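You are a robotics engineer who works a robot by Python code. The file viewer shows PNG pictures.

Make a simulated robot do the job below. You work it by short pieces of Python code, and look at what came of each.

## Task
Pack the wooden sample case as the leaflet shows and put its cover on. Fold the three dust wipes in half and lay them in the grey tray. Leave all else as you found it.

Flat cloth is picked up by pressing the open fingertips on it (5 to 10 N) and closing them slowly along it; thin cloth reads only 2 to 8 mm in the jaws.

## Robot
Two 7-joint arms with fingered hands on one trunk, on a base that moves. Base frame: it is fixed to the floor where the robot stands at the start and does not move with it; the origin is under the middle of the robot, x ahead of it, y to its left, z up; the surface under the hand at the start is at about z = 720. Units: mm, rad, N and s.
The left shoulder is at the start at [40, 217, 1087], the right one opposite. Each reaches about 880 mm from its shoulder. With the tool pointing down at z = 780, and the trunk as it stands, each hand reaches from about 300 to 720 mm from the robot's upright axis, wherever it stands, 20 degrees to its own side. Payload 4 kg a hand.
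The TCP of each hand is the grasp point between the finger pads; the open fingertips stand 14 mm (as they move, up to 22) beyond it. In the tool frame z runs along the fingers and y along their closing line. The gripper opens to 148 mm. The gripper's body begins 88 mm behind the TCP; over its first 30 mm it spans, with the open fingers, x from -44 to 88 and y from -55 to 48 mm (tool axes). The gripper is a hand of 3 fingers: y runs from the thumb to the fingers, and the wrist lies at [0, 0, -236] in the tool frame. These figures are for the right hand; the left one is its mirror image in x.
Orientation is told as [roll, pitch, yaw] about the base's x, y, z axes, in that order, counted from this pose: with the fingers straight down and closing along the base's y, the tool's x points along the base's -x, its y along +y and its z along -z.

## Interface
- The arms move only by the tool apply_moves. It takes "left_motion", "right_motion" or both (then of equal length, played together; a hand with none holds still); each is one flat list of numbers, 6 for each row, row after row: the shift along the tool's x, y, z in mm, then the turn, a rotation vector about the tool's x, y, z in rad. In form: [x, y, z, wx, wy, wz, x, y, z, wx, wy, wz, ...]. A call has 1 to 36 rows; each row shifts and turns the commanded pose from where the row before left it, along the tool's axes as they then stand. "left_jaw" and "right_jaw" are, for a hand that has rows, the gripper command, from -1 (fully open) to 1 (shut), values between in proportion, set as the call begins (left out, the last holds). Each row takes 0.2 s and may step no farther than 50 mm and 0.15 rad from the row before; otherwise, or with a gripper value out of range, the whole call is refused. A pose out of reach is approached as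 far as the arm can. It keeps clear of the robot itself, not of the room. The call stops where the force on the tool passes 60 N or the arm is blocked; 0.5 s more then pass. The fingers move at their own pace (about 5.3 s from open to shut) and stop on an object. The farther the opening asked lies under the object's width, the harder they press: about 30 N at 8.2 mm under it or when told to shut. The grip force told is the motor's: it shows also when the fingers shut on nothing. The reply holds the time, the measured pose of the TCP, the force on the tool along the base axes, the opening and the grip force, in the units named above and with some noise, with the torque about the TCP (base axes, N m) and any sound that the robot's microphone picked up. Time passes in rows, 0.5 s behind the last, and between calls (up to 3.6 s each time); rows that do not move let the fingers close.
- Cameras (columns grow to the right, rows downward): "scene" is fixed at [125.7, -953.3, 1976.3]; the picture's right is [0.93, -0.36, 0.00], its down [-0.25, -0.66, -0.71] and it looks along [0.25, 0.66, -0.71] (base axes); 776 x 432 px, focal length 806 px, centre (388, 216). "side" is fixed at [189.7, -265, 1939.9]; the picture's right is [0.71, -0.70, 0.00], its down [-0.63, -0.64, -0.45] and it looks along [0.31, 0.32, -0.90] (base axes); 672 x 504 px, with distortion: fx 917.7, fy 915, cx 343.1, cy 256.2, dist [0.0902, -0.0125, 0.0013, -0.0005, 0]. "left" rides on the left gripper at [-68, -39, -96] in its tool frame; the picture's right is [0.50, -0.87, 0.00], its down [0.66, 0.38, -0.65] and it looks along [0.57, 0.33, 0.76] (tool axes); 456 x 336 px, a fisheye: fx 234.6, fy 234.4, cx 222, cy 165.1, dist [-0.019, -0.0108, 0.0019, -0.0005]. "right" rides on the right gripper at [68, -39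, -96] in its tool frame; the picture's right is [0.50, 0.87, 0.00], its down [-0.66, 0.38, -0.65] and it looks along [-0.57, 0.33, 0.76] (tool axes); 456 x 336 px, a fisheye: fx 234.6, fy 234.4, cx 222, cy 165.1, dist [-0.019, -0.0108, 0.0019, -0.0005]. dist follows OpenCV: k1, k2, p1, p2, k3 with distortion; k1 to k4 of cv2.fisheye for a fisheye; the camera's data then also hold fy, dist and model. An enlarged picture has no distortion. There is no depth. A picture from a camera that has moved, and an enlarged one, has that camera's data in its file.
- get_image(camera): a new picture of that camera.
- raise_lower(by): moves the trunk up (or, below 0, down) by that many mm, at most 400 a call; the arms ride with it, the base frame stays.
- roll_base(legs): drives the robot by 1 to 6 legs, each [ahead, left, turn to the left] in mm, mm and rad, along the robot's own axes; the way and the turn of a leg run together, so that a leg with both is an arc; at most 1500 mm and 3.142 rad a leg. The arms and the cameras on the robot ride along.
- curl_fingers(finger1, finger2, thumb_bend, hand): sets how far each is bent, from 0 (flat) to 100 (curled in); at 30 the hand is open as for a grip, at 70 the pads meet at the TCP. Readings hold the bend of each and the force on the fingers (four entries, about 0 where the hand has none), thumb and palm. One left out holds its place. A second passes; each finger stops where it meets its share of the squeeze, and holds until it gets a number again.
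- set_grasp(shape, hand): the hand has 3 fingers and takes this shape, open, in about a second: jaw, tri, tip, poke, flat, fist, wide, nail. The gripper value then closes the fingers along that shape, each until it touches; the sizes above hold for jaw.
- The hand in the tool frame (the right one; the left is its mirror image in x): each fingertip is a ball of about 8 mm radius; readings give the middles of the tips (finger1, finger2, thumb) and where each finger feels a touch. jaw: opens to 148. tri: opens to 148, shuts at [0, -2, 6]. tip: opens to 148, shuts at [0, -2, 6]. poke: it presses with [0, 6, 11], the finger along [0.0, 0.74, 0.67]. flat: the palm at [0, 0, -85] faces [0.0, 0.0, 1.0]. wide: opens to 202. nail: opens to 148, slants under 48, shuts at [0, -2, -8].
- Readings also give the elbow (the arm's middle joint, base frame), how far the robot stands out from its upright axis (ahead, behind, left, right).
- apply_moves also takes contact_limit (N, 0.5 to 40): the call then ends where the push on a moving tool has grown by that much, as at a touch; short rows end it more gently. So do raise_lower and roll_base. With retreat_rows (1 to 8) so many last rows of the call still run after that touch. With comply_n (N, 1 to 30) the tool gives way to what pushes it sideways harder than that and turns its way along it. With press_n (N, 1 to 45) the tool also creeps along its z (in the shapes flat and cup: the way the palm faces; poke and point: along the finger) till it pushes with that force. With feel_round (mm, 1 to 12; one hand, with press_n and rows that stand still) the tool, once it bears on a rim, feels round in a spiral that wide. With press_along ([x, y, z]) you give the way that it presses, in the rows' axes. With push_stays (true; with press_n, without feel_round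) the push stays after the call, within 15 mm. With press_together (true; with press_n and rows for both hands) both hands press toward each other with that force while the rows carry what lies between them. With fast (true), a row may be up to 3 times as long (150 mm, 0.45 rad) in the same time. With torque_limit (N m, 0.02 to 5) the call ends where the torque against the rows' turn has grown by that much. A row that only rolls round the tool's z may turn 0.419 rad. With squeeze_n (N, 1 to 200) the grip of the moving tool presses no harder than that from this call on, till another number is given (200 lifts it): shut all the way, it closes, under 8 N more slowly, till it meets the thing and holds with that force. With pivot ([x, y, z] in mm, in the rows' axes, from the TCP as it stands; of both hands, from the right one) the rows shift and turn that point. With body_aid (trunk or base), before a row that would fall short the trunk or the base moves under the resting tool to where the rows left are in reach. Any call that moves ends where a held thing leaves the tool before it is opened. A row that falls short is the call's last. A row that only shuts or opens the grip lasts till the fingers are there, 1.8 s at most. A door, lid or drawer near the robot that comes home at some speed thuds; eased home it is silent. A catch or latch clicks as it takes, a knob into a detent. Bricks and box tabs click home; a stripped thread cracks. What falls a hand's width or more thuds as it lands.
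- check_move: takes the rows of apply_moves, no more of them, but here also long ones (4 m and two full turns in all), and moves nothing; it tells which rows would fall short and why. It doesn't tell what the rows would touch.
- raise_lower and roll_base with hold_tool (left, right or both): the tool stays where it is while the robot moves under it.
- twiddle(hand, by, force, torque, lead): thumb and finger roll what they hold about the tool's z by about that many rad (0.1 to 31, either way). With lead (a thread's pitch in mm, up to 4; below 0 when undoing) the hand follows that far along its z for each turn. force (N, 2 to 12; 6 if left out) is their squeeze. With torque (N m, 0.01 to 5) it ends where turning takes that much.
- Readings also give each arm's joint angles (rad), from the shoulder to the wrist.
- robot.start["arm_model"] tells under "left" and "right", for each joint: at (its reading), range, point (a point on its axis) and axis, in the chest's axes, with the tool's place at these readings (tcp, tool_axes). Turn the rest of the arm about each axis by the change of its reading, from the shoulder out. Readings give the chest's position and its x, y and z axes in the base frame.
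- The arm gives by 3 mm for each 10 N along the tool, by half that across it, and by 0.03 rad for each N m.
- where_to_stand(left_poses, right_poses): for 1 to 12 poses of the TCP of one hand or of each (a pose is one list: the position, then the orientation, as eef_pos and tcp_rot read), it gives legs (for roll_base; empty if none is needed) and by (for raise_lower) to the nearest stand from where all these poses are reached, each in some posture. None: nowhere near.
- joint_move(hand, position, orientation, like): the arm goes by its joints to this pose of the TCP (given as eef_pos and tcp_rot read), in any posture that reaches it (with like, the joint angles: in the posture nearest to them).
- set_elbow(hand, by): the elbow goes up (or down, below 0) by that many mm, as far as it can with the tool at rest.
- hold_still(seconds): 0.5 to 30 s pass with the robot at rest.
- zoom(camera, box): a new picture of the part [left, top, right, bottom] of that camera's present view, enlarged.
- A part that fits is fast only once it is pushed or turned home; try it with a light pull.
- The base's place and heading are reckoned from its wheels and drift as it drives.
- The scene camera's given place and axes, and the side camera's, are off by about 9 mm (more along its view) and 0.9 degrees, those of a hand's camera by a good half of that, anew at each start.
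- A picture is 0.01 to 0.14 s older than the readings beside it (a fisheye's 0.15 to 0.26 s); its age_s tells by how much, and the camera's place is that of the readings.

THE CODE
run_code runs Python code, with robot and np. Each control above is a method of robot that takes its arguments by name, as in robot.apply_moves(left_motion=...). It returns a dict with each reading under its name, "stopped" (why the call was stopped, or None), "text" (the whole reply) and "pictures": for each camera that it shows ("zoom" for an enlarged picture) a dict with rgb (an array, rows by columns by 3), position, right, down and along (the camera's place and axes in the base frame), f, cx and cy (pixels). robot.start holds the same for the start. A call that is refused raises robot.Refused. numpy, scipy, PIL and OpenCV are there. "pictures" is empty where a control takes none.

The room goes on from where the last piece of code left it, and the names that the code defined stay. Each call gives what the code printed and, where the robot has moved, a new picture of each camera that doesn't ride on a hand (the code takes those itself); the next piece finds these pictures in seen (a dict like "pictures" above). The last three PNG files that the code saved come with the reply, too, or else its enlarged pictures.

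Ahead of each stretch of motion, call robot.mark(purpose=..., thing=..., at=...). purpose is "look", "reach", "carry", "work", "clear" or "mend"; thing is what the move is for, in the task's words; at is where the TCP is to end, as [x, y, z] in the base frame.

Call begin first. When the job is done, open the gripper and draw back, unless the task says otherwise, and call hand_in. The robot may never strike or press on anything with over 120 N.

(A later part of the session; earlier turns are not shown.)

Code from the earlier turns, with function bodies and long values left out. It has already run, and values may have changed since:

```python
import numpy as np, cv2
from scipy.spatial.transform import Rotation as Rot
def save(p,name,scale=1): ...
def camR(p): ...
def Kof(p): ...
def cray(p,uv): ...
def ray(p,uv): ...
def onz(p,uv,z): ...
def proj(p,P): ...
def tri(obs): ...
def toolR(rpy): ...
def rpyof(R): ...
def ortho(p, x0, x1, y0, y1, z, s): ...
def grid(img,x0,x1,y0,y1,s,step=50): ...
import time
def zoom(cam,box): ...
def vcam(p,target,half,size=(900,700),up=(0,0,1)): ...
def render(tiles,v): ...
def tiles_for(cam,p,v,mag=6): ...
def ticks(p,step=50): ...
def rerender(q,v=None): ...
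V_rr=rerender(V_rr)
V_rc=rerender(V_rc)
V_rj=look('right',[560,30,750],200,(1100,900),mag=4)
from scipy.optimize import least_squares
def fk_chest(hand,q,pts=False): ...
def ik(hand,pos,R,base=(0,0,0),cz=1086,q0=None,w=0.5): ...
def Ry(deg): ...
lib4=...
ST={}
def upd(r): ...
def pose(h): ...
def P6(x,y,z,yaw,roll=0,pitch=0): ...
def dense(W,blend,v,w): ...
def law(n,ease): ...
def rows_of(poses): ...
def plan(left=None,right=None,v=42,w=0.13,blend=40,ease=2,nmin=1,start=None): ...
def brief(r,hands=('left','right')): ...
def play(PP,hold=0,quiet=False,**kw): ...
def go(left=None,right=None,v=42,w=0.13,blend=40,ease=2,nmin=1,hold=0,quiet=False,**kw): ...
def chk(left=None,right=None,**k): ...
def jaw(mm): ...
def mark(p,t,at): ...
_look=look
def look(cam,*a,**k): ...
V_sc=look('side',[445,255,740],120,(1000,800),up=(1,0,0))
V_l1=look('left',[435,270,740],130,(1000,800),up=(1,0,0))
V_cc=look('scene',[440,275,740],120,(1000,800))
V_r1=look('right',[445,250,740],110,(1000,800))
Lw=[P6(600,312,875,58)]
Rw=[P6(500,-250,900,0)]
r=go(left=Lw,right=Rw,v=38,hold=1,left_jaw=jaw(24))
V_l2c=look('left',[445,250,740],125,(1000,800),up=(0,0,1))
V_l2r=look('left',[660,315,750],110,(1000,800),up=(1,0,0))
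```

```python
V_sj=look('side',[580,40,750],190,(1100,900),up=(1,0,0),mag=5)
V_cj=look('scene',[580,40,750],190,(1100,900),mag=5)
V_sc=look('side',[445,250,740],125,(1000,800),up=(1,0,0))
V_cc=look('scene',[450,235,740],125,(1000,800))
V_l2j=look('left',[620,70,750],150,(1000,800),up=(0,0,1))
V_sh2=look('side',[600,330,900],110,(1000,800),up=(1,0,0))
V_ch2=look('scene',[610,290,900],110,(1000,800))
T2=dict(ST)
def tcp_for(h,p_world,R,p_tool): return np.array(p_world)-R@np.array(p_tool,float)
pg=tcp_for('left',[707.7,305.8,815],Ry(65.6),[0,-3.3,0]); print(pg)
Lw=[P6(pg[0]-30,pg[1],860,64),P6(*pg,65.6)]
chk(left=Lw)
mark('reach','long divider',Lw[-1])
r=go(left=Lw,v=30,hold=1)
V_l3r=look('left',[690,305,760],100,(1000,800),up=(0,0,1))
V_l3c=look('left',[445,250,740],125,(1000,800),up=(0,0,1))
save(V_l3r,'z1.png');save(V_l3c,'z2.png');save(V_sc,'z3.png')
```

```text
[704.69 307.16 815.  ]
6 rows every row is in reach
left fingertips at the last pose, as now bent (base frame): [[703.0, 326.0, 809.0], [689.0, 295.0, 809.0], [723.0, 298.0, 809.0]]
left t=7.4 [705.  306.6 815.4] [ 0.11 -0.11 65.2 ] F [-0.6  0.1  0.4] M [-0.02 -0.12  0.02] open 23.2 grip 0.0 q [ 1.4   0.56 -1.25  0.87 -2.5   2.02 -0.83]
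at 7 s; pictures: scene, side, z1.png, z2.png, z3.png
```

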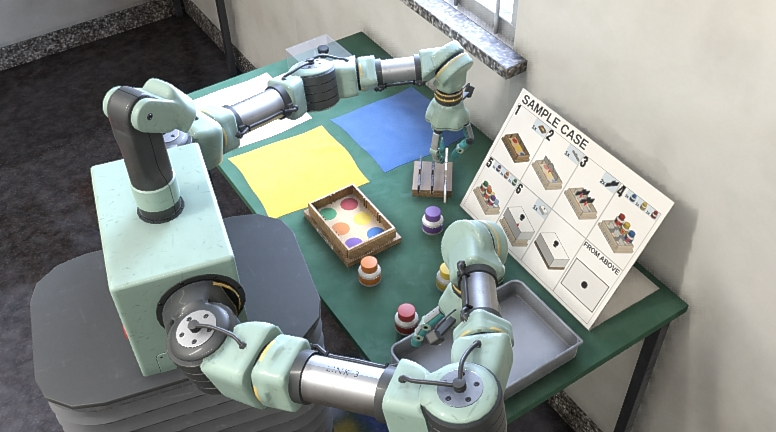

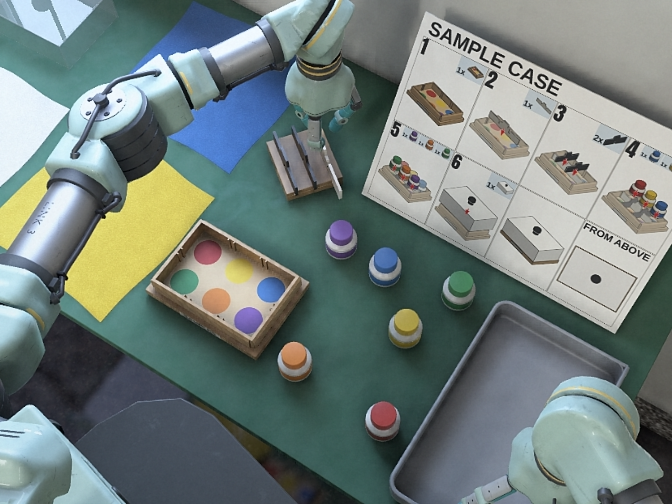

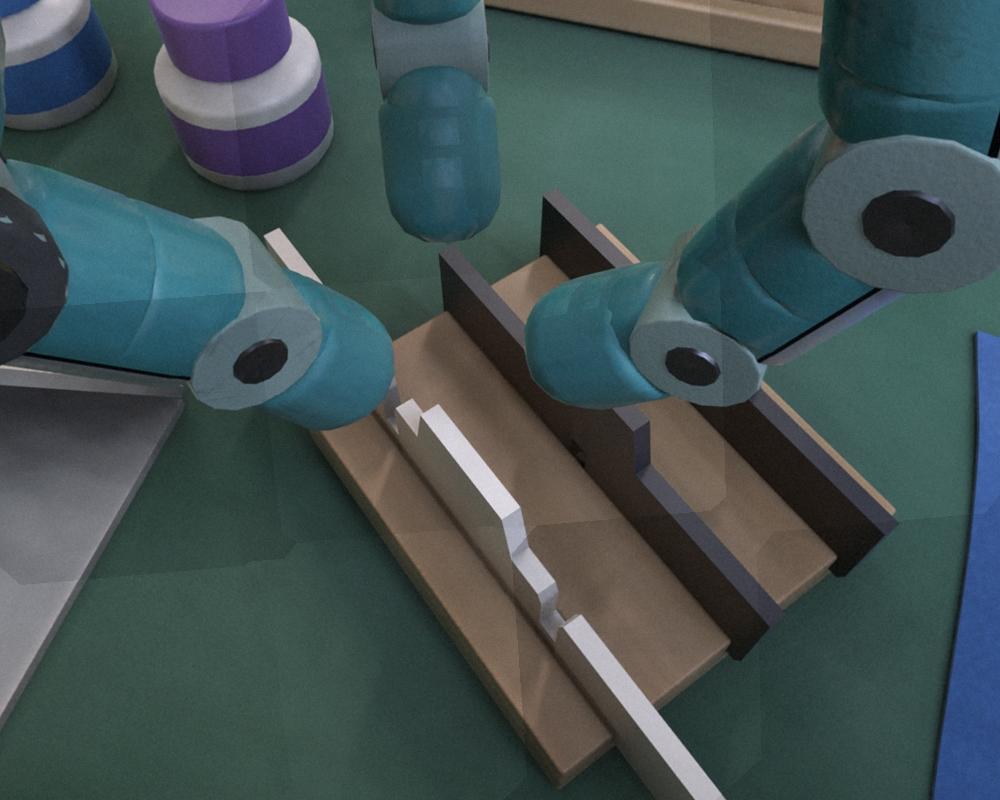

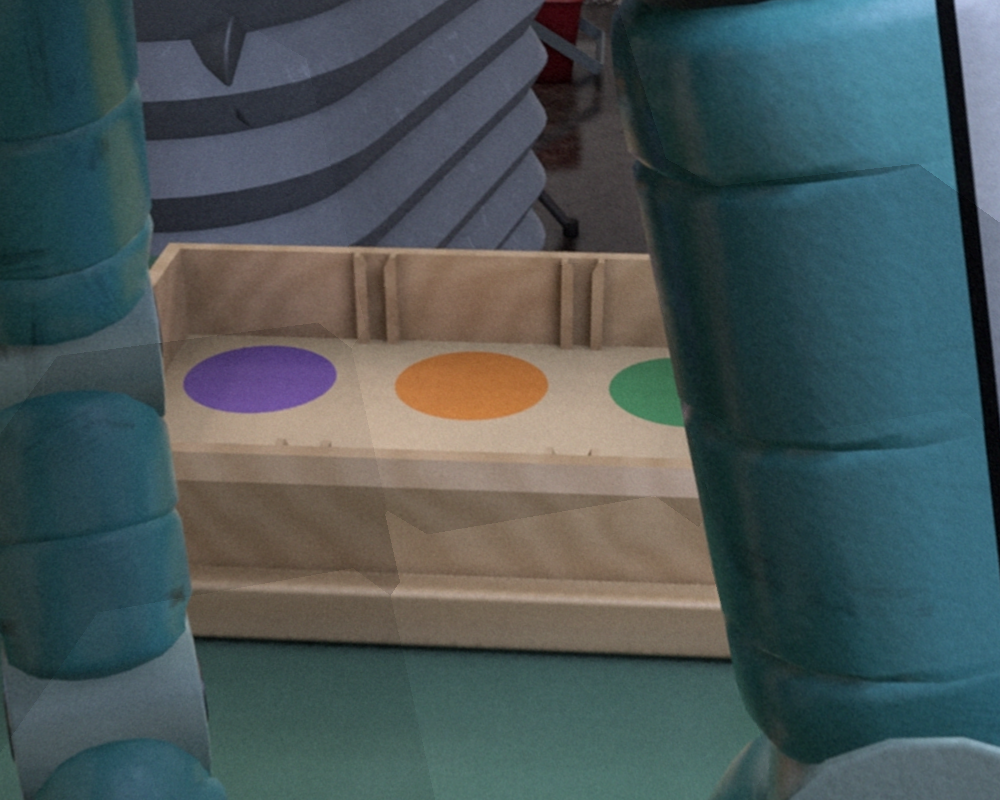

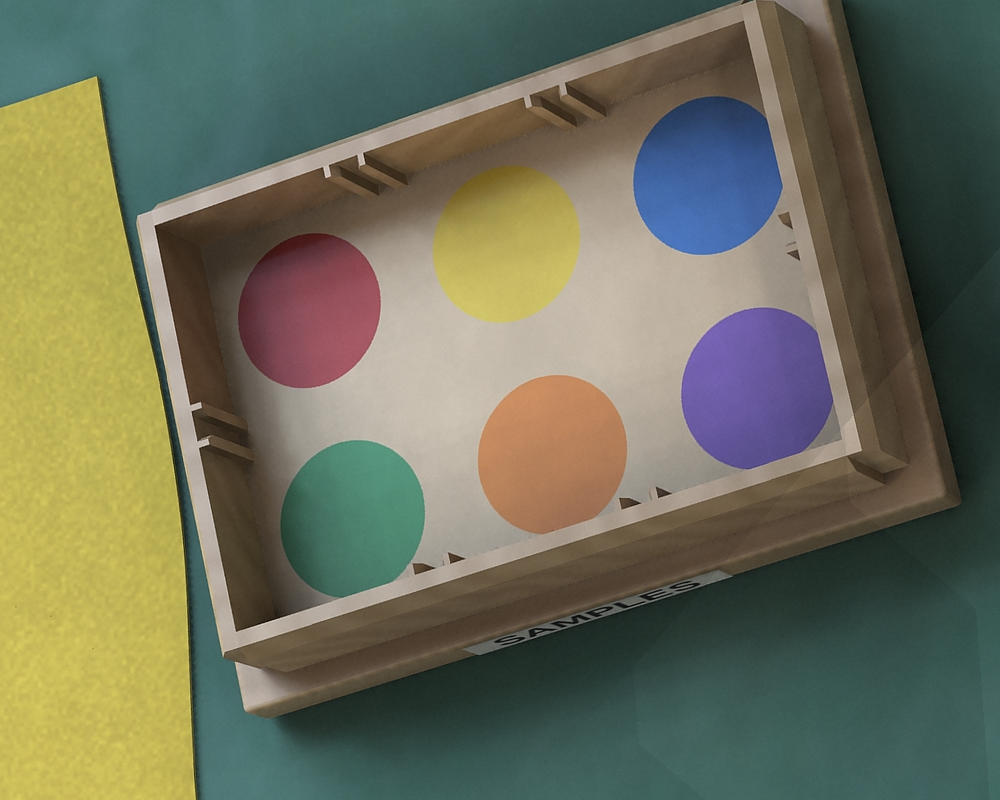

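```python
lib5=r'''
from scipy.ndimage import map_coordinates, gaussian_filter
def chroma(img):
    a=gaussian_filter(np.asarray(img).astype(float),(1,1,0))+6
    return a/a.sum(2,keepdims=True)
def fit_disc(V,c,z,r0,span=5,fixr=False,it=3,draw=None,n=120,thr=0.02,lum=0.):
    ch=chroma(V['rgb']);
    if lum: ch=np.dstack([ch,lum*np.log(gaussian_filter(V['rgb'].astype(float).sum(2),1)+20)])
    H,W=ch.shape[:2];c=np.array(c[:2],float);r=r0;th=np.linspace(0,2*np.pi,n,endpoint=False)
    rng=np.random.default_rng(0)
    for k in range(it):
        sp=span if k==0 else 1.5
        rr=r+np.arange(-sp,sp+.01,.1)
        P=np.stack([c[0]+np.outer(np.cos(th),rr),c[1]+np.outer(np.sin(th),rr),np.full((n,len(rr)),z)],-1)
        uv=proj(V,P.reshape(-1,3)).reshape(n,len(rr),2)
        ok=((uv[...,0]>2)&(uv[...,0]<W-3)&(uv[...,1]>2)&(uv[...,1]<H-3)).all(1)
        s=np.stack([map_coordinates(ch[...,j],[uv[...,1],uv[...,0]],order=1,mode='nearest') for j in range(ch.shape[2])],-1)
        g=np.linalg.norm(s[:,6:]-s[:,:-6],axis=2);g=gaussian_filter(g,(0,2));j=g.argmax(1);ok&=(g.max(1)>thr)&(j>0)&(j<g.shape[1]-1)
        E=P[np.arange(n),j+3,:2][ok]
        if len(E)<15: return None
        best=None
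        for _ in range(300):
            q=E[rng.choice(len(E),3,replace=False)]
            try: so=np.linalg.solve(np.c_[2*q,np.ones(3)],(q**2).sum(1))
            except: continue
            cc=so[:2];rad=np.sqrt(so[2]+cc@cc)
            if abs(rad-r0)>1.2: continue
            inl=abs(np.linalg.norm(E-cc,axis=1)-rad)<.3
            if best is None or inl.sum()>best.sum(): best=inl
        if best is None: return None
        q=E[best];so=np.linalg.lstsq(np.c_[2*q,np.ones(len(q))],(q**2).sum(1),rcond=None)[0];c=so[:2];r=np.sqrt(so[2]+c@c)
    if draw is not None:
        for u in proj(V,np.c_[q,np.full(len(q),z)]): cv2.circle(draw,(int(round(u[0])),int(round(u[1]))),1,(255,255,255),-1)
    return proj(V,np.r_[c,z]),c,r,len(q)/n
'''
open('lib5.py','w').write(lib5); exec(lib5)
guess={'V_sc':dict(R=(309,310),Y=(506,244),B=(708,175),G=(352,519),O=(552,454),P=(757,388)),
'V_l1':dict(R=(341,263),G=(395,471),O=(599,421),P=(798,373)),
'V_l2c':dict(P=(281,325),O=(486,348),G=(699,375),R=(680,540),B=(210,472)),
'V_l3c':dict(P=(260,378),O=(471,385),G=(686,392)),
'V_rc':dict(R=(542,173),Y=(667,309),B=(818,470),O=(455,398),P=(593,582))}
DISC={}
ims=[]
for n,g in guess.items():
    V=globals()[n];im=V['rgb'].copy()
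    for k,uv in g.items():
        f=fit_disc(V,onz(V,uv,734),734,19,draw=im)
        if f: DISC[n,k]=f; print(n,k,f[0],f[1],round(f[2],2),round(f[3],2))
    ims.append(cv2.resize(im,(500,400),interpolation=cv2.INTER_AREA))
save(np.vstack([np.hstack(ims[:3]),np.hstack(ims[3:]+[ims[0]*0])]),'z1.png');save(V_cc,'z2.png');save(V_r1,'z3.png')
```

```text
V_sc R [308.57 310.03] [473.73 305.79] 20.1 1.0
V_sc Y [505.49 243.49] [486.3  250.93] 20.17 1.0
V_sc B [708.03 175.  ] [498.89 196.06] 20.1 0.87
V_sc G [351.81 518.35] [418.75 293.27] 20.08 0.91
V_sc O [551.58 454.03] [431.31 238.42] 20.12 0.92
V_sc P [757.19 387.71] [443.91 183.55] 20.14 0.78
V_l1 R [342.61 262.98] [470.33 310.38] 20.09 0.72
V_l1 G [394.88 471.67] [415.39 297.44] 20.08 1.0
V_l1 O [599.18 421.37] [428.36 242.56] 20.1 0.83
V_l1 P [797.41 372.49] [441.29 187.92] 20.01 0.49
V_l2c P [278.52 324.22] [435.98 180.45] 20.27 0.62
V_l2c O [483.68 348.22] [422.71 235.7 ] 20.55 0.41
V_l2c G [698.86 373.96] [409.55 291.46] 20.29 0.97
V_l2c R [680.73 539.01] [465.4 304.6] 20.21 0.5
V_l2c B [210.1  475.29] [491.57 193.82] 20.21 0.6
V_l3c P [259.93 377.5 ] [440.21 181.7 ] 20.09 1.0
V_l3c O [471.14 383.94] [427.21 236.63] 20.12 1.0
V_l3c G [686.45 390.49] [414.17 291.67] 20.05 0.47
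V_rc R [542.89 172.48] [475.76 313.29] 20.45 0.47
V_rc Y [666.92 307.8 ] [488.46 256.56] 20.54 0.43
V_rc B [816.25 470.8 ] [501.01 200.46] 20.32 0.54
V_rc O [454.53 395.16] [432.2  244.33] 20.36 0.42
V_rc P [591.   580.13] [445.03 187.81] 20.26 0.5
at 7 s; pictures: z1.png, z2.png, z3.png
```

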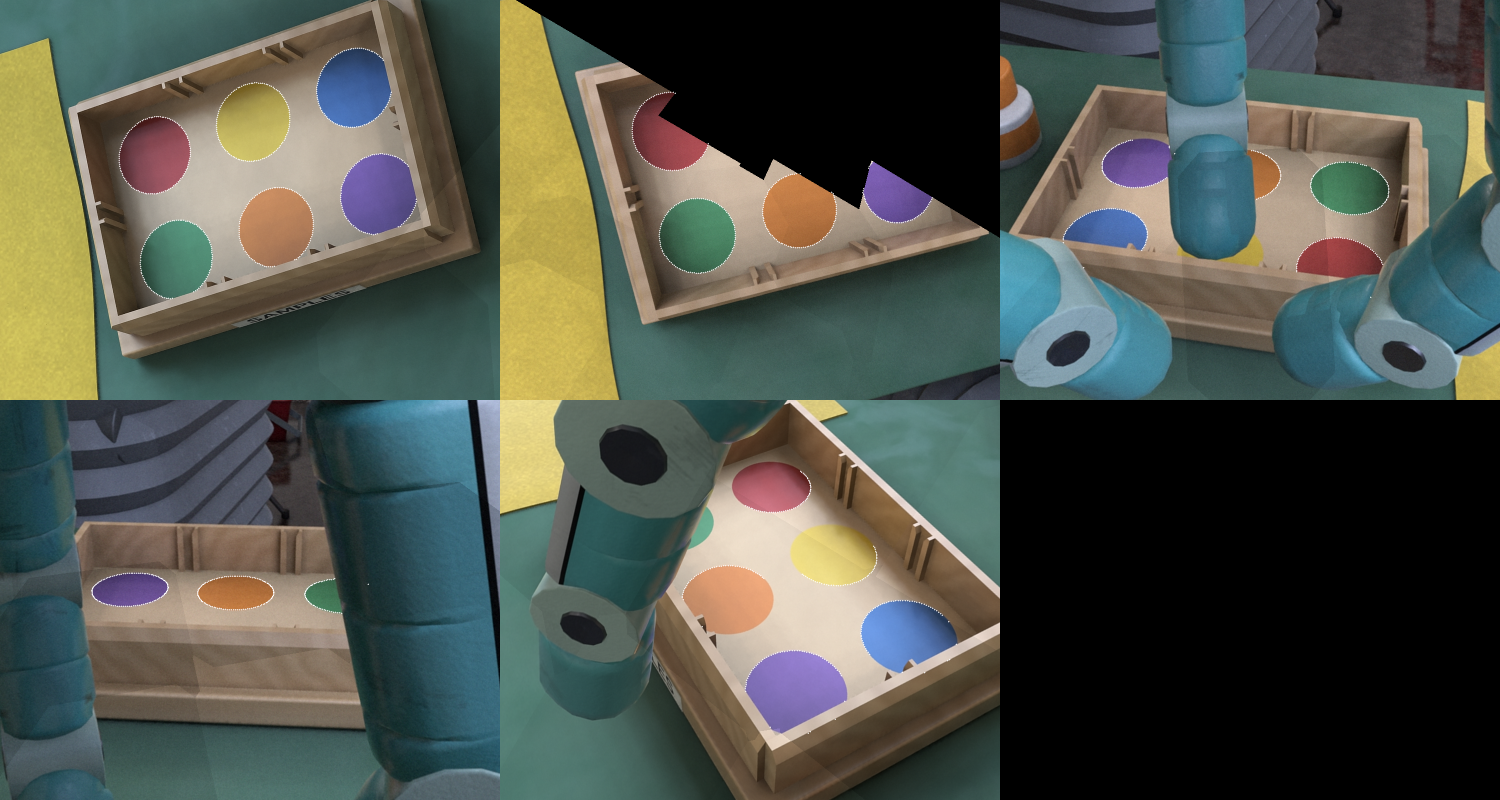

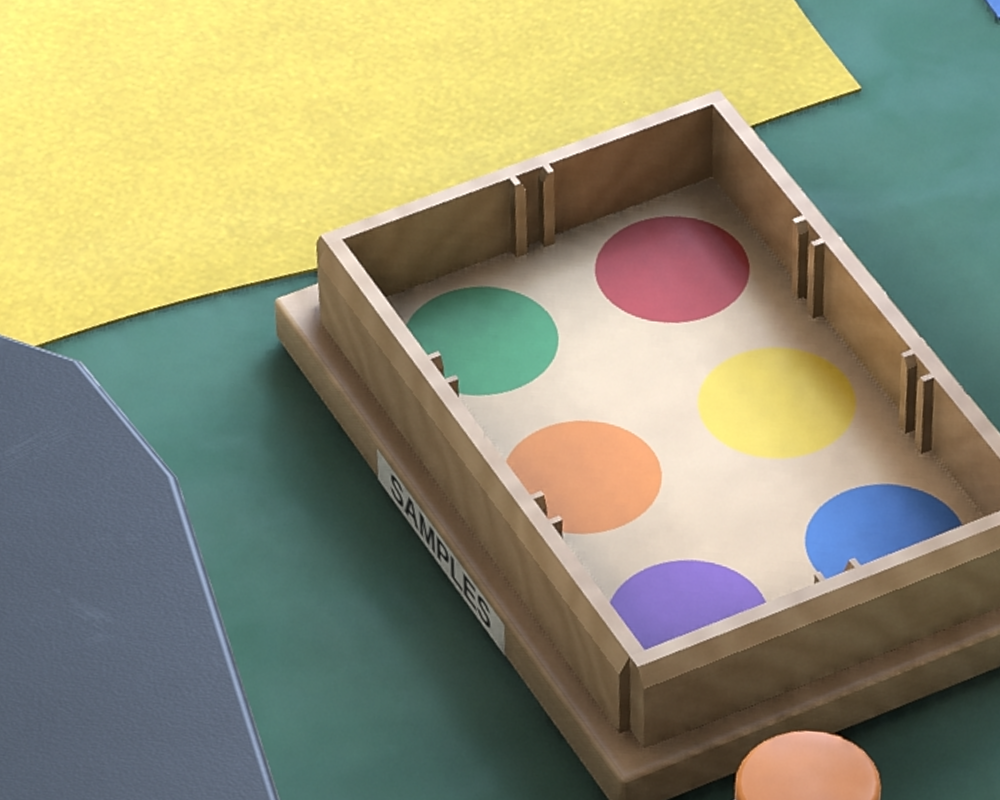

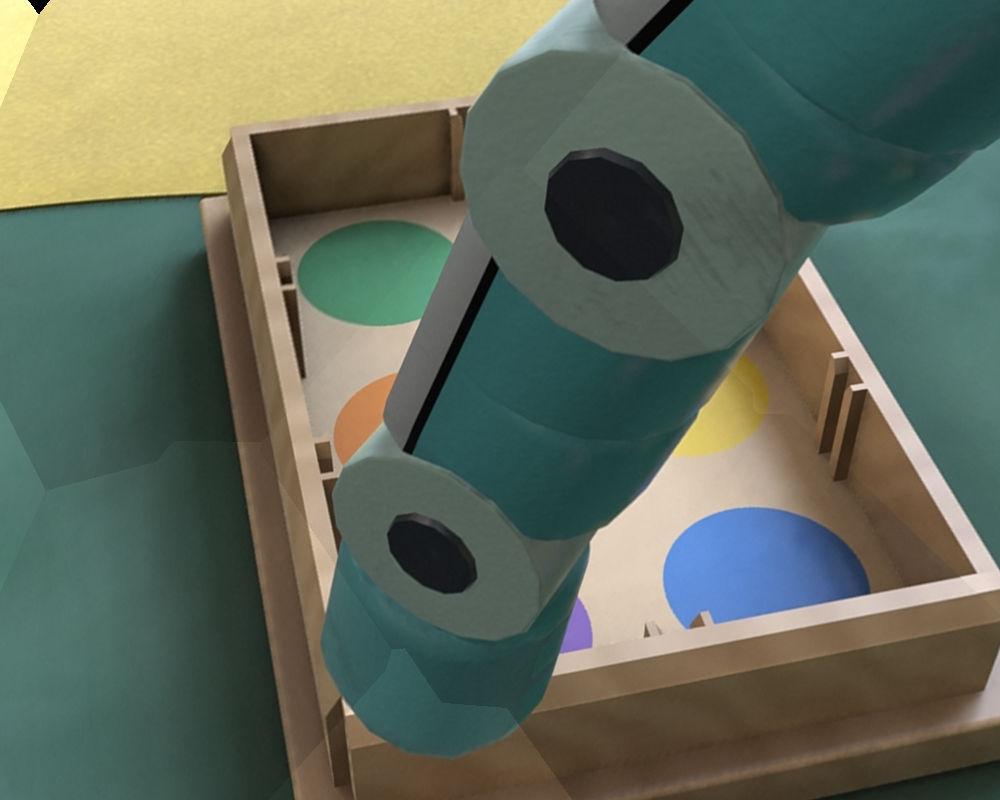

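```python
save(V_sj,'z1.png');save(V_cj,'z2.png');save(V_l2j,'z3.png')
```

```text
at 7 s; pictures: z1.png, z2.png, z3.png
```

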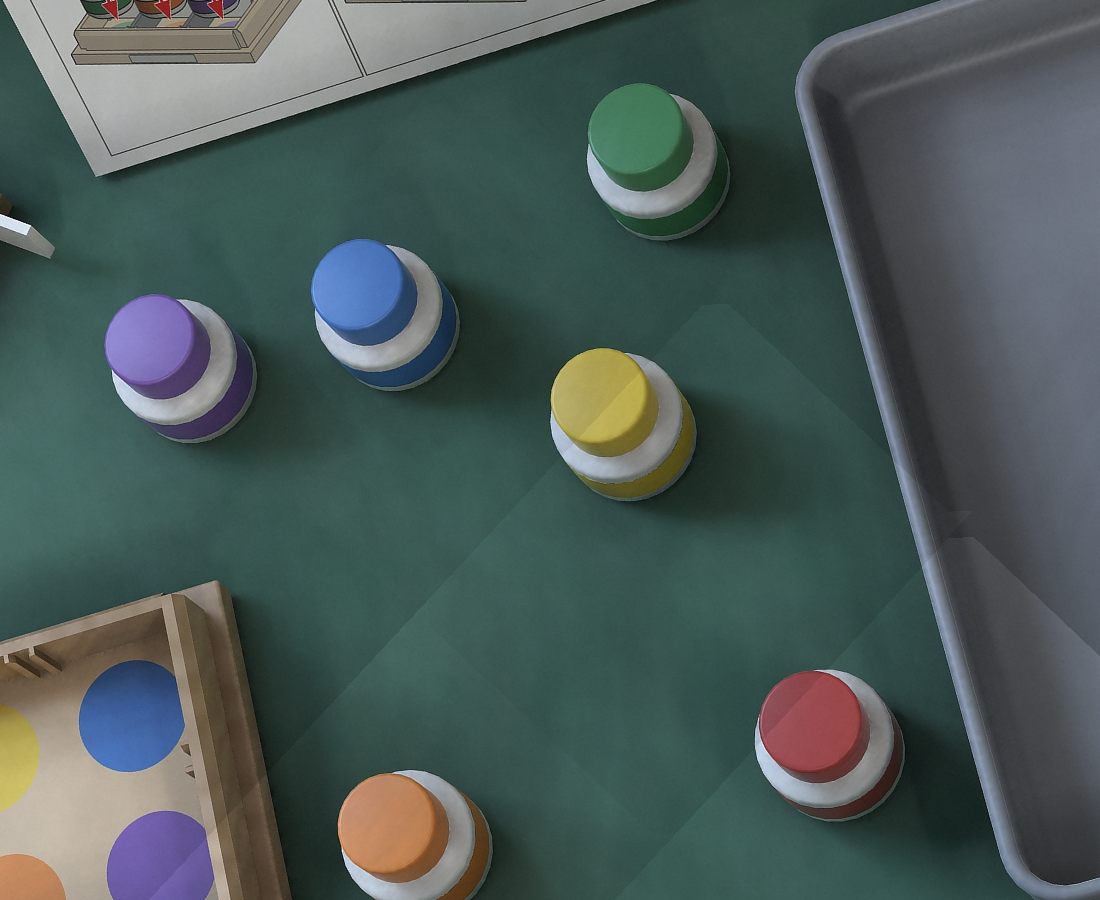

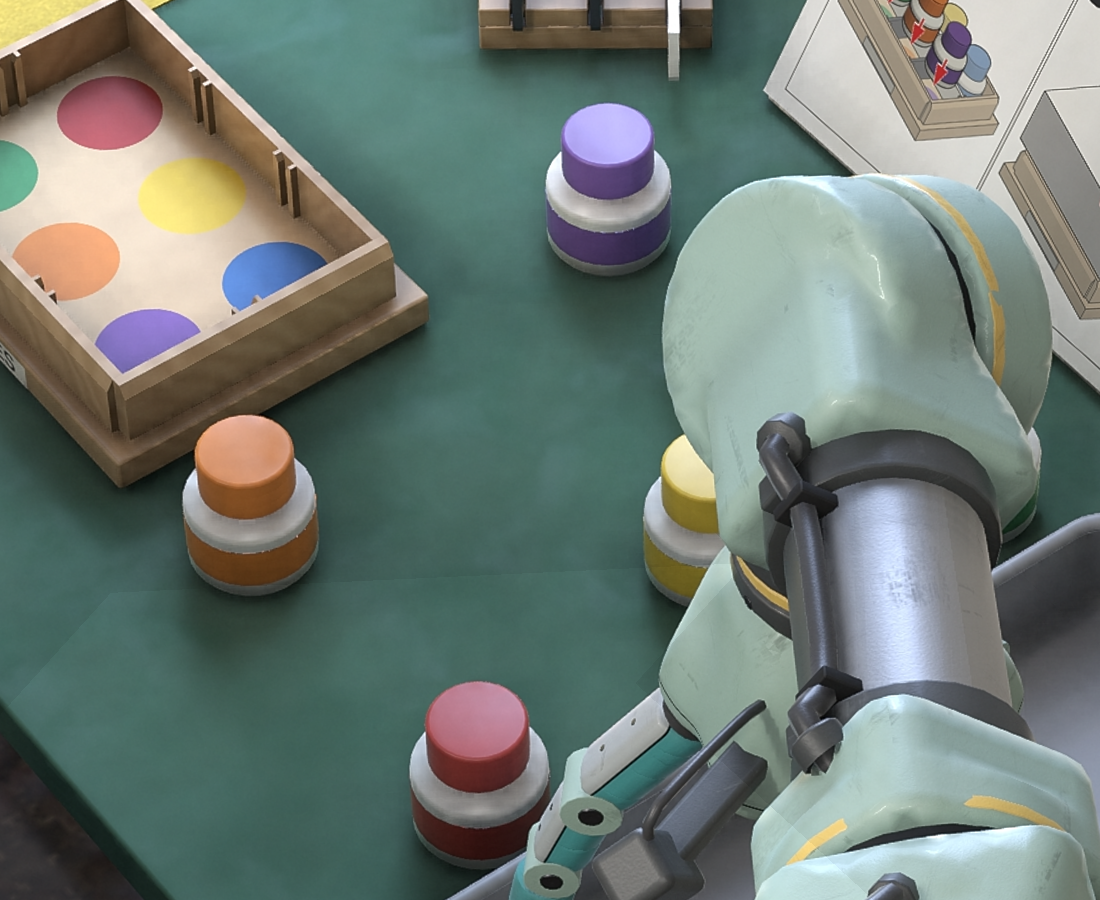

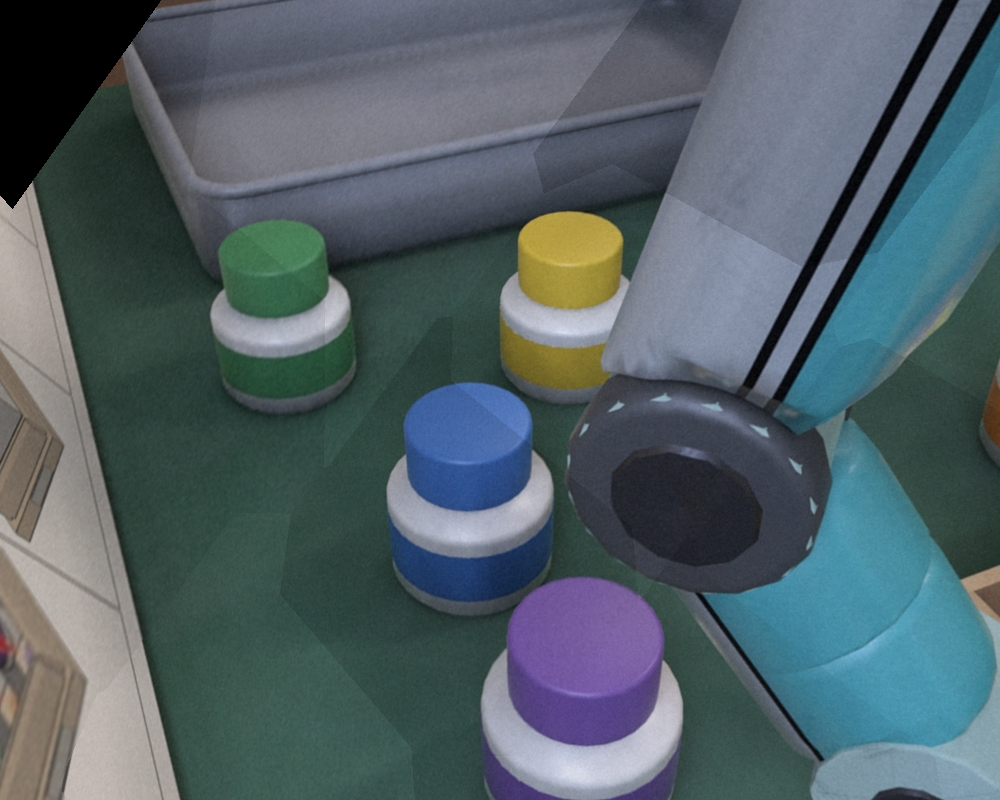

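```python
lib6=r'''
CAL={c:np.zeros(6) for c in('side','scene','left','right')}
def corr(V,cal=None,extra=None,basec=None):
    cam=V['cam'];c=(cal or CAL)[cam];o=np.array(V['position'],float);R=camR(V)
    if cam in('side','scene'):
        R=Rot.from_rotvec(c[3:]).as_matrix()@R;o=o+c[:3]
    else:
        T=V['tool'];Rt=toolR(T[3:]);R=Rt@Rot.from_rotvec(c[3:]).as_matrix()@Rt.T@R;o=o+Rt@c[:3]
        if extra is not None:
            E=Rot.from_rotvec(extra[3:]).as_matrix();o=T[:3]+E@(o-T[:3])+extra[:3];R=E@R
        if basec is not None:
            E=Rot.from_rotvec([0,0,basec[2]]).as_matrix();b=np.r_[V['base'][:2],0];o=b+E@(o-b)+np.r_[basec[:2],0];R=E@R
    q={k:v for k,v in V.items()};q.update(position=o,right=R[:,0],down=R[:,1],along=R[:,2]);return q
def BA(OBS,groups,zpri,basegrp={},sig_px=1.5,verbose=True,toolpts=None):
    views=sorted({o[0] for o in OBS});G=globals()
    stops=sorted({(G[v]['cam'],G[v]['t']) for v in views if G[v]['cam'] in('left','right')})
    pts=sorted({o[1] for o in OBS if o[1] not in (toolpts or {})});cams=['side','scene','left','right'];bk=sorted(set(basegrp.values()));gk=sorted(groups)
    gof={p:g for g in gk for p in groups[g]}
    X0=[]
    for p in pts:
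        ob=[(corr(G[o[0]]),o[2]) for o in OBS if o[1]==p]
        ob2=[(corr(G[o[0]]),o[2]) for o in OBS if o[1]==p and G[o[0]]['cam']!='scene']
        X0.append(tri(ob2)[0] if len(ob2)>1 else onz(ob[0][0],ob[0][1],740))
    X0=np.array(X0);g0=[np.median([X0[pts.index(p)][2] for p in groups[g] if p in pts]) for g in gk]
    x0=np.r_[np.concatenate([CAL[c] for c in cams]),np.zeros(6*len(stops)+3*len(bk)),X0.ravel(),g0]
    byv={v:[o for o in OBS if o[0]==v] for v in views}
    def un(x):
        cal={c:x[6*i:6*i+6] for i,c in enumerate(cams)};k=24
        ex={s:x[k+6*i:k+6*i+6] for i,s in enumerate(stops)};k+=6*len(stops)
        bs={b:x[k+3*i:k+3*i+3] for i,b in enumerate(bk)};k+=3*len(bk)
        X=dict(zip(pts,x[k:k+3*len(pts)].reshape(-1,3)));k+=3*len(pts)
        return cal,ex,bs,X,dict(zip(gk,x[k:]))
    def res(x,rep=False):
        cal,ex,bs,X,gz=un(x);out=[];R=[]
        for v in views:
            V=G[v];st=(V['cam'],V.get('t'));q=corr(V,cal,ex.get(st),bs.get(basegrp.get(st)))
            P=np.array([X[o[1]] for o in byv[v]]);e=proj(q,P)-np.array([o[2] for o in byv[v]])
            s=np.array([o[3] if len(o)>3 else sig_px for o in byv[v]]);out.append((e/s[:,None]).ravel())
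            R+=[(v,o[1],ee) for o,ee in zip(byv[v],e)]
        if rep: return R
        for c in cams: out.append(cal[c]/(np.r_[[7]*3,[.012]*3] if c in('side','scene') else np.r_[[3]*3,[.006]*3]))
        for s in stops: out.append(ex[s]/np.r_[[.5]*3,[.002]*3])
        for b in bk: out.append(bs[b]/np.array([5,5,.008]))
        out.append([(X[p][2]-gz[gof[p]])/.15 for p in pts if p in gof])
        out.append([(gz[g]-m)/s for g,(m,s) in zpri.items()])
        return np.concatenate(out)
    s=least_squares(res,x0,loss='soft_l1',f_scale=2,x_scale='jac',max_nfev=60)
    cal,ex,bs,X,gz=un(s.x)
    C=np.linalg.inv(s.jac.T@s.jac);sd=un(np.sqrt(np.diag(C)))
    if verbose:
        R=res(s.x,True);print('rms px',np.sqrt(np.mean([e@e for _,_,e in R])))
        for v,p,e in R:
            if np.linalg.norm(e)>3: print('  big',v,p,e)
        for c in cams: print(c,cal[c][:3],np.degrees(cal[c][3:]),'+-',sd[0][c][:3],np.degrees(sd[0][c][3:]))
        for k in ex: print(k,ex[k][:3],np.degrees(ex[k][3:]))
        print(bs,{k:round(v,2) for k,v in gz.items()})
    return cal,ex,bs,X,gz,sd
'''
open('lib6.py','w').write(lib6); exec(lib6)
for V in (V_rc,V_rr,V_rj):
    V['tool']=np.r_[robot.start['right_eef_pos'],robot.start['right_tcp_rot']];V['t']=0.0;V['base']=np.array([-1.8,3.8,0])
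OBS=[]
def add(v,**k):
    for p,uv in k.items(): OBS.append((v,p,np.array(uv[:2],float))+((uv[2],) if len(uv)>2 else ()))
for n,g in {'V_cc':dict(R=(672,269),Y=(777,402),G=(480,341),O=(583,476),B=(885,541),P=(688,618)),'V_r1':dict(G=(383,272),B=(765,583))}.items():
    V=globals()[n]
    for k,uv in g.items():
        f=fit_disc(V,onz(V,uv,734),734,20,span=3)
        if f: DISC[n,k]=f; print(n,k,f[0],f[1],round(f[2],2),round(f[3],2))
for (n,k),f in DISC.items(): OBS.append((n,'d'+k,f[0],0.6 if f[3]>.7 else 1.5))
add('V_sc',I_FL=(155,225),I_FR=(744,19),I_NL=(235,630),I_NR=(843,441),YFR=(97,76))
add('V_cc',I_FL=(713,104),I_NL=(343,239),I_NR=(645,650),YFR=(861,88))
add('V_l1',I_FL=(193,170),I_NL=(310,620))
add('V_l2c',I_NR=(206,180),I_NL=(819,243),I_FR=(38,466))
add('V_l3c',I_NR=(181,249))
add('V_r1',I_NL=(250,134),I_FR=(977,573))
add('V_rc',I_NR=(548,671),YFR=(695,25))
add('V_sr',K_NL=(206,562),K_NR=(591,690),K_FL=(364,181),K_FR=(751,292),L_l=(184,183),L_r=(821,368),Lt_l=(413,238),Lt_r=(517,266),Mt_l=(359,370),Mt_r=(463,400),M_l=(235,342),M_r=(651,470),Nt_l=(304,500),Nt_r=(409,533),N_l=(181,471),N_r=(595,605),LEAF=(932,264))
add('V_rr',K_NL=(150,342),K_NR=(316,587),L_l=(434,150),L_r=(801,501),Lt_l=(564,215),Lt_r=(622,267),Mt_l=(424,240),Mt_r=(474,293),M_l=(351,220),M_r=(567,460),Nt_l=(274,267),Nt_r=(320,322),N_l=(211,245),N_r=(404,495))
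add('V_cr',K_NL=(461,308),K_FL=(875,309),K_FR=(877,619),L_l=(807,155),L_r=(806,662),Lt_r=(807,395),Mt_l=(665,313),Mt_r=(663,395),M_l=(667,237),M_r=(661,571),Nt_l=(524,313),Nt_r=(520,395),N_l=(528,237))
add('V_l2r',K_NL=(175,411),K_NR=(579,583),K_FR=(732,236),L_r=(858,345),Lt_r=(600,203),Mt_r=(541,339),M_r=(696,415),Nt_l=(355,423),Nt_r=(482,478),N_r=(639,541),BNR=(161,712),LEAF=(844,221))
add('V_l3r',K_NL=(897,514,2.5),K_NR=(599,224),K_FL=(562,786,2.5),L_r=(272,233),Lt_r=(430,409),Lt_l=(512,514),M_r=(446,250),Mt_l=(642,425),M_l=(776,618),N_r=(549,193),N_l=(892,526),BNR=(976,332))
add('V_sj',jP=(152,340),jB=(358,285),jG=(636,128),jY=(599,396),jO=(388,823),jR=(809,719),LEAF=(97,176))
add('V_cj',jP=(608,133),jO=(244,450),jR=(477,720),LEAF=(764,91))
add('V_l2j',jG=(272,248),jY=(570,240),jB=(468,423),jP=(586,636))
add('V_rj',jP=(152,293,3),jB=(357,262),jG=(598,192),jY=(579,342),jO=(320,751),jR=(862,633))
GROUPS={'floor':['d'+k for k in 'RYBGOP'],'rim':['I_FL','I_FR','I_NL','I_NR'],'rack':['K_NL','K_NR','K_FL','K_FR'],'cap':['j'+k for k in 'RYBGOP'],'cloth':['YFR','BNR'],'dtop':['L_l','L_r','M_l','M_r','N_l','N_r'],'ttop':['Lt_l','Lt_r','Mt_l','Mt_r','Nt_l','Nt_r']}
t=time.time()
cal,ex,bs,X,gz,sd=BA(OBS,GROUPS,{'cloth':(721.5,2)},{('right',0.0):0})
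print(time.time()-t)
for k in X: print(k,X[k],sd[3][k])
save(V_l3r,'z1.png')
```

```text
V_cc R [671.85 268.62] [506.59 274.78] 19.53 1.0
V_cc Y [776.34 402.05] [518.4  221.59] 19.68 1.0
V_cc G [480.73 339.8 ] [452.61 262.62] 19.36 0.82
V_cc O [582.25 476.14] [464.33 209.42] 19.51 0.81
V_cc B [885.69 541.74] [530.29 168.04] 19.75 0.57
V_cc P [688.26 618.72] [476.09 155.94] 19.71 0.47
V_r1 G [380.9  270.64] [416.01 303.14] 20.53 0.75
V_r1 B [765.48 582.49] [498.   202.47] 20.51 0.63
rms px 1.2980919275461529
  big V_l3r K_NL [-0.38 -3.14]
  big V_l3r K_FL [ 1.24 -6.13]
  big V_rj jP [ 1.05 -4.64]
side [-1.84  2.2  -1.86] [ 0.02 -0.14  0.06] +- [3.32 3.68 3.85] [0.14 0.14 0.16]
scene [ -4.04 -11.04  12.54] [0.75 0.78 0.85] +- [4.42 4.84 4.53] [0.1  0.11 0.16]
left [-2.73 -1.36 -1.87] [ 0.37 -0.12  0.18] +- [1.03 1.06 1.62] [0.12 0.12 0.17]
right [-1.6   1.66  2.96] [ 0.31 -0.14 -0.09] +- [1.61 1.73 1.65] [0.12 0.14 0.19]
('left', 1.9) [-0.07 -0.08 -0.1 ] [ 0.    0.02 -0.06]
('left', 5.5) [ 0.8   0.29 -1.  ] [ 0.   -0.14  0.03]
('left', 7.4) [-0.69 -0.21  1.63] [-0.    0.08  0.01]
('right', 0.0) [-0.01  0.   -0.09] [-0.03  0.01  0.  ]
('right', 1.9) [0.05 0.04 0.01] [-0.   -0.03  0.01]
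{0: array([-1.06,  0.47,  0.  ])} {'cap': np.float64(772.2), 'cloth': np.float64(721.27), 'dtop': np.float64(758.09), 'floor': np.float64(736.47), 'rack': np.float64(740.63), 'rim': np.float64(762.18), 'ttop': np.float64(771.19)}
6.62879204750061
BNR [589.83 394.42 721.26] [0.93 0.85 1.61]
I_FL [492.88 338.17 762.2 ] [0.87 0.92 1.64]
I_FR [529.87 178.35 762.2 ] [1.14 1.19 1.63]
I_NL [387.65 314.21 762.22] [0.97 1.02 1.63]
I_NR [424.07 153.99 762.12] [1.22 1.29 1.63]
K_FL [745.42 350.34 740.56] [1.11 1.06 1.66]
K_FR [703.47 259.24 740.67] [1.15 1.11 1.66]
K_NL [663.09 387.34 740.6 ] [0.9  0.88 1.66]
K_NR [621.69 296.44 740.68] [0.98 0.97 1.65]
LEAF [709.15 223.81 726.21] [1.23 1.19 1.74]
L_l [744.49 384.87 758.09] [1.07 1.04 1.64]
L_r [676.85 236.46 758.09] [1.14 1.12 1.63]
Lt_l [715.95 322.78 771.14] [1.05 1.02 1.63]
Lt_r [705.19 298.87 771.19] [1.06 1.04 1.63]
M_l [705.23 371.46 758.19] [0.97 0.94 1.64]
M_r [661.03 274.39 758.02] [1.05 1.03 1.63]
Mt_l [688.55 334.99 771.19] [0.99 0.97 1.63]
Mt_r [677.71 311.19 771.23] [1.01 0.99 1.63]
N_l [677.74 384.07 758.16] [0.92 0.89 1.64]
N_r [633.72 287.04 758.02] [1.   0.99 1.63]
Nt_l [661.46 347.8  771.08] [0.93 0.93 1.63]
Nt_r [650.19 323.33 771.29] [0.95 0.95 1.63]
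YFR [545.72 377.23 721.27] [0.89 1.09 1.61]
dB [498.61 197.65 736.47] [1.1  1.14 1.64]
dG [418.65 294.5  736.47] [0.96 1.   1.65]
dO [431.25 239.73 736.49] [1.04 1.09 1.64]
dP [443.87 185.   736.51] [1.15 1.2  1.64]
dR [473.41 307.13 736.44] [0.91 0.94 1.65]
dY [485.98 252.34 736.46] [1.   1.04 1.65]
jB [638.95 106.2  772.2 ] [1.39 1.41 1.64]
jG [687.41   6.34 772.19] [1.68 1.68 1.64]
jO [447.1   92.25 772.22] [1.34 1.45 1.64]
jP [625.2  182.79 772.17] [1.2  1.23 1.64]
jR [474.09 -50.35 772.23] [1.66 1.79 1.64]
jY [591.21  19.91 772.18] [1.56 1.6  1.64]
at 7 s; pictures: z1.png
```

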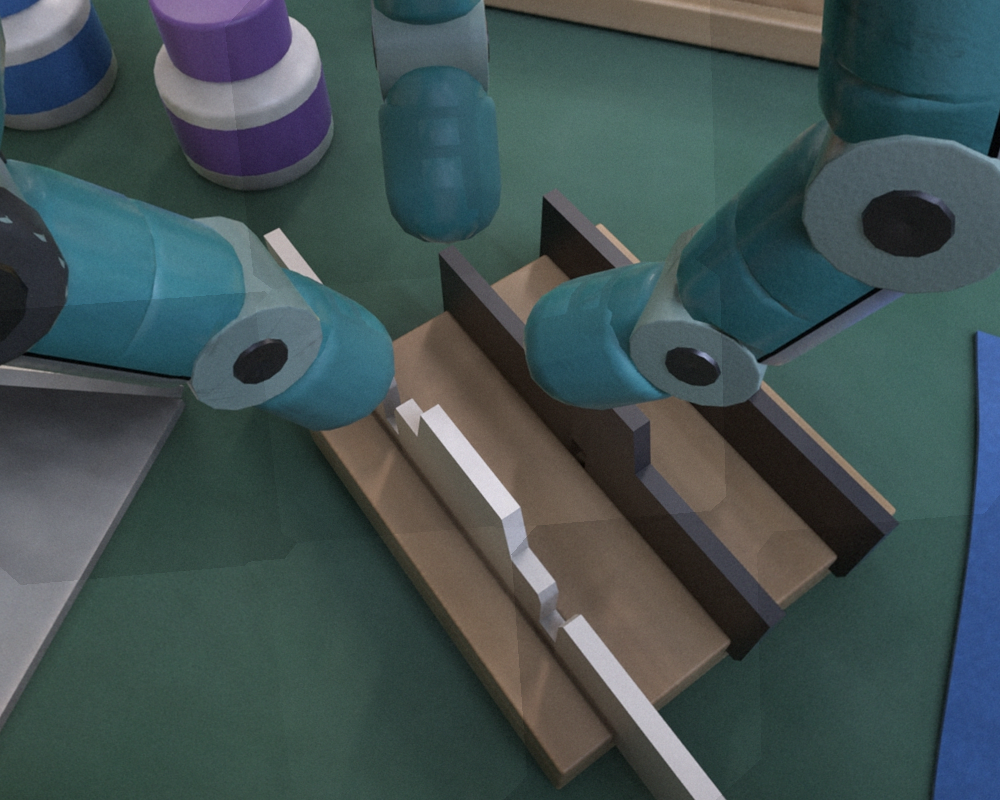

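```python
CAL.update(cal); XW=dict(X)
def ball(im,V,P,r,col=(255,255,0)):
    u=proj(V,P);D=np.linalg.norm(P-V['position']);d=(P-V['position'])/D;a=np.cross(d,[0,0,1.]);a/=np.linalg.norm(a);b=np.cross(d,a)
    th=np.linspace(0,2*np.pi,60);C=P+r*(np.outer(np.cos(th),a)+np.outer(np.sin(th),b))/np.sqrt(1-(r/D)**2)
    cv2.polylines(im,[np.round(proj(V,C)*16).astype(np.int32)],True,col,1,cv2.LINE_AA,4);cv2.circle(im,(int(round(u[0])),int(round(u[1]))),2,col,-1)
def line3(im,V,Ps,col=(255,0,0),closed=False):
    cv2.polylines(im,[np.round(proj(V,np.array(Ps,float))*16).astype(np.int32)],closed,col,1,cv2.LINE_AA,4)
def tipsW(h,T=None,tips=None):
    T=pose(h) if T is None else T
    return T[:3]+np.array(ST[h+'_fingertips'] if tips is None else tips)@toolR(T[3:]).T
print(ST['left_fingertips'],tipsW('left'))
V_sh3=look('side',[705,307,810],70,(1000,800),up=(1,0,0))
V_ch3=look('scene',[705,307,800],70,(1000,800))
V_lh3=look('left',pose('left')[:3]+[0,0,-6],45,(1000,800))
for V,n in((V_sh3,'z1'),(V_ch3,'z2'),(V_lh3,'z3')):
    q=corr(V);im=V['rgb'].copy()
    for P in tipsW('left'): ball(im,q,P,8)
    line3(im,q,[XW['L_l'],XW['L_r']]);line3(im,q,[XW['Lt_l'],XW['Lt_r']])
    save(im,n+'.png')
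```

```text
[[-17.3, 10.0, 5.7], [17.2, 10.2, 6.8], [-0.6, -20.1, 6.7]] [[703.17 326.51 809.75]
 [688.52 295.28 808.59]
 [723.49 298.73 808.66]]
at 7 s; pictures: z1.png, z2.png, z3.png
```

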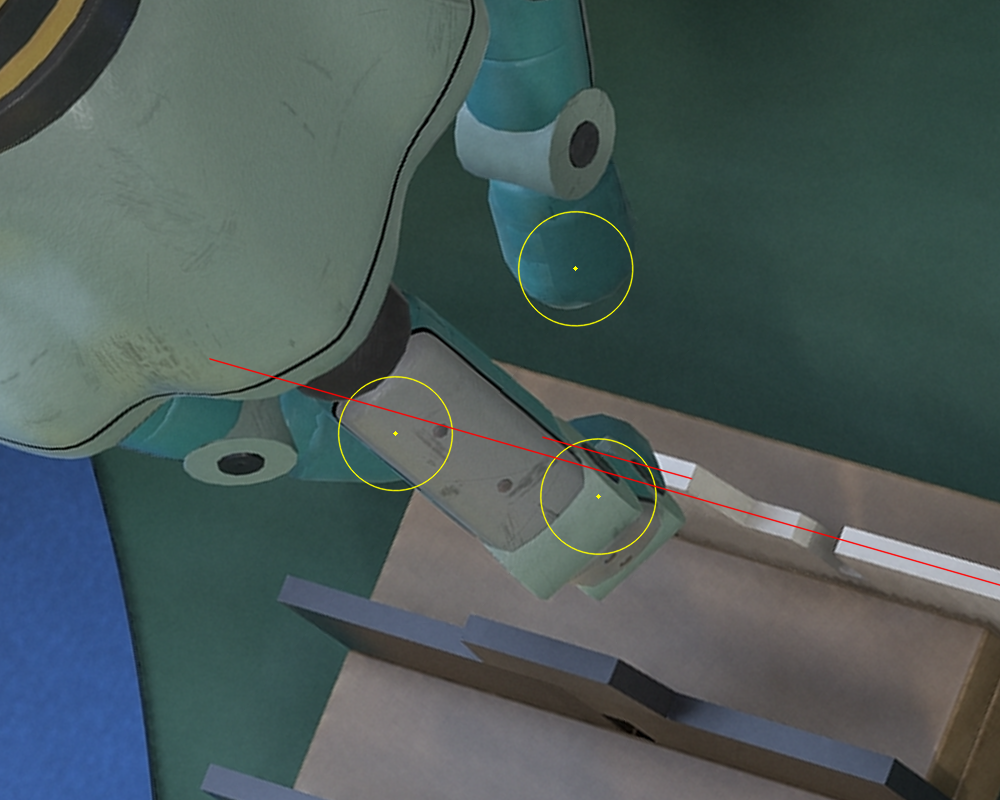

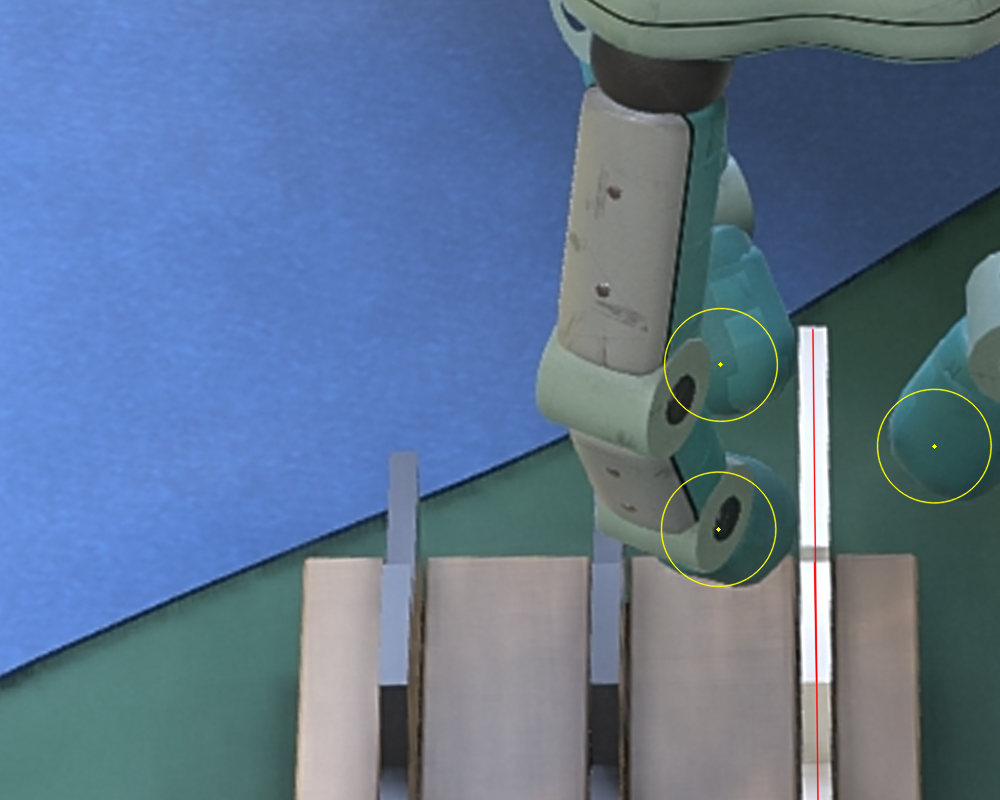

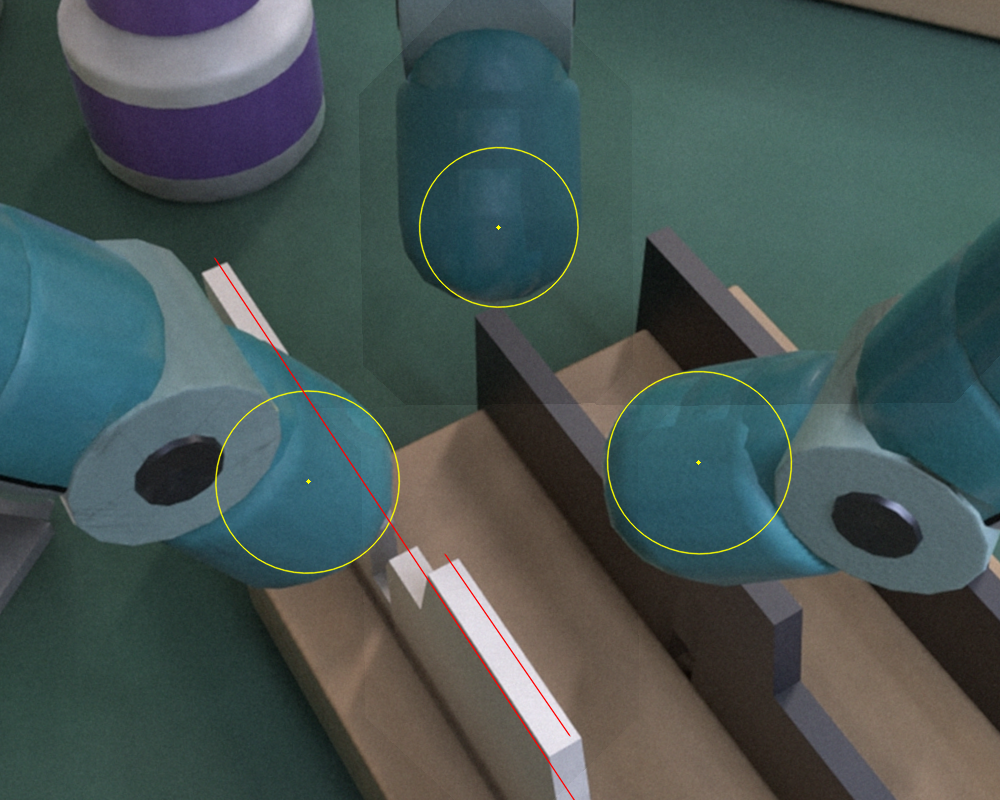

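```python
V_lh3b=look('left',pose('left')[:3]+[0,0,0],75,(1000,800))
save(V_sh2,'z1.png');save(V_ch2,'z2.png');save(V_lh3b,'z3.png')
```

```text
at 7 s; pictures: z1.png, z2.png, z3.png
```

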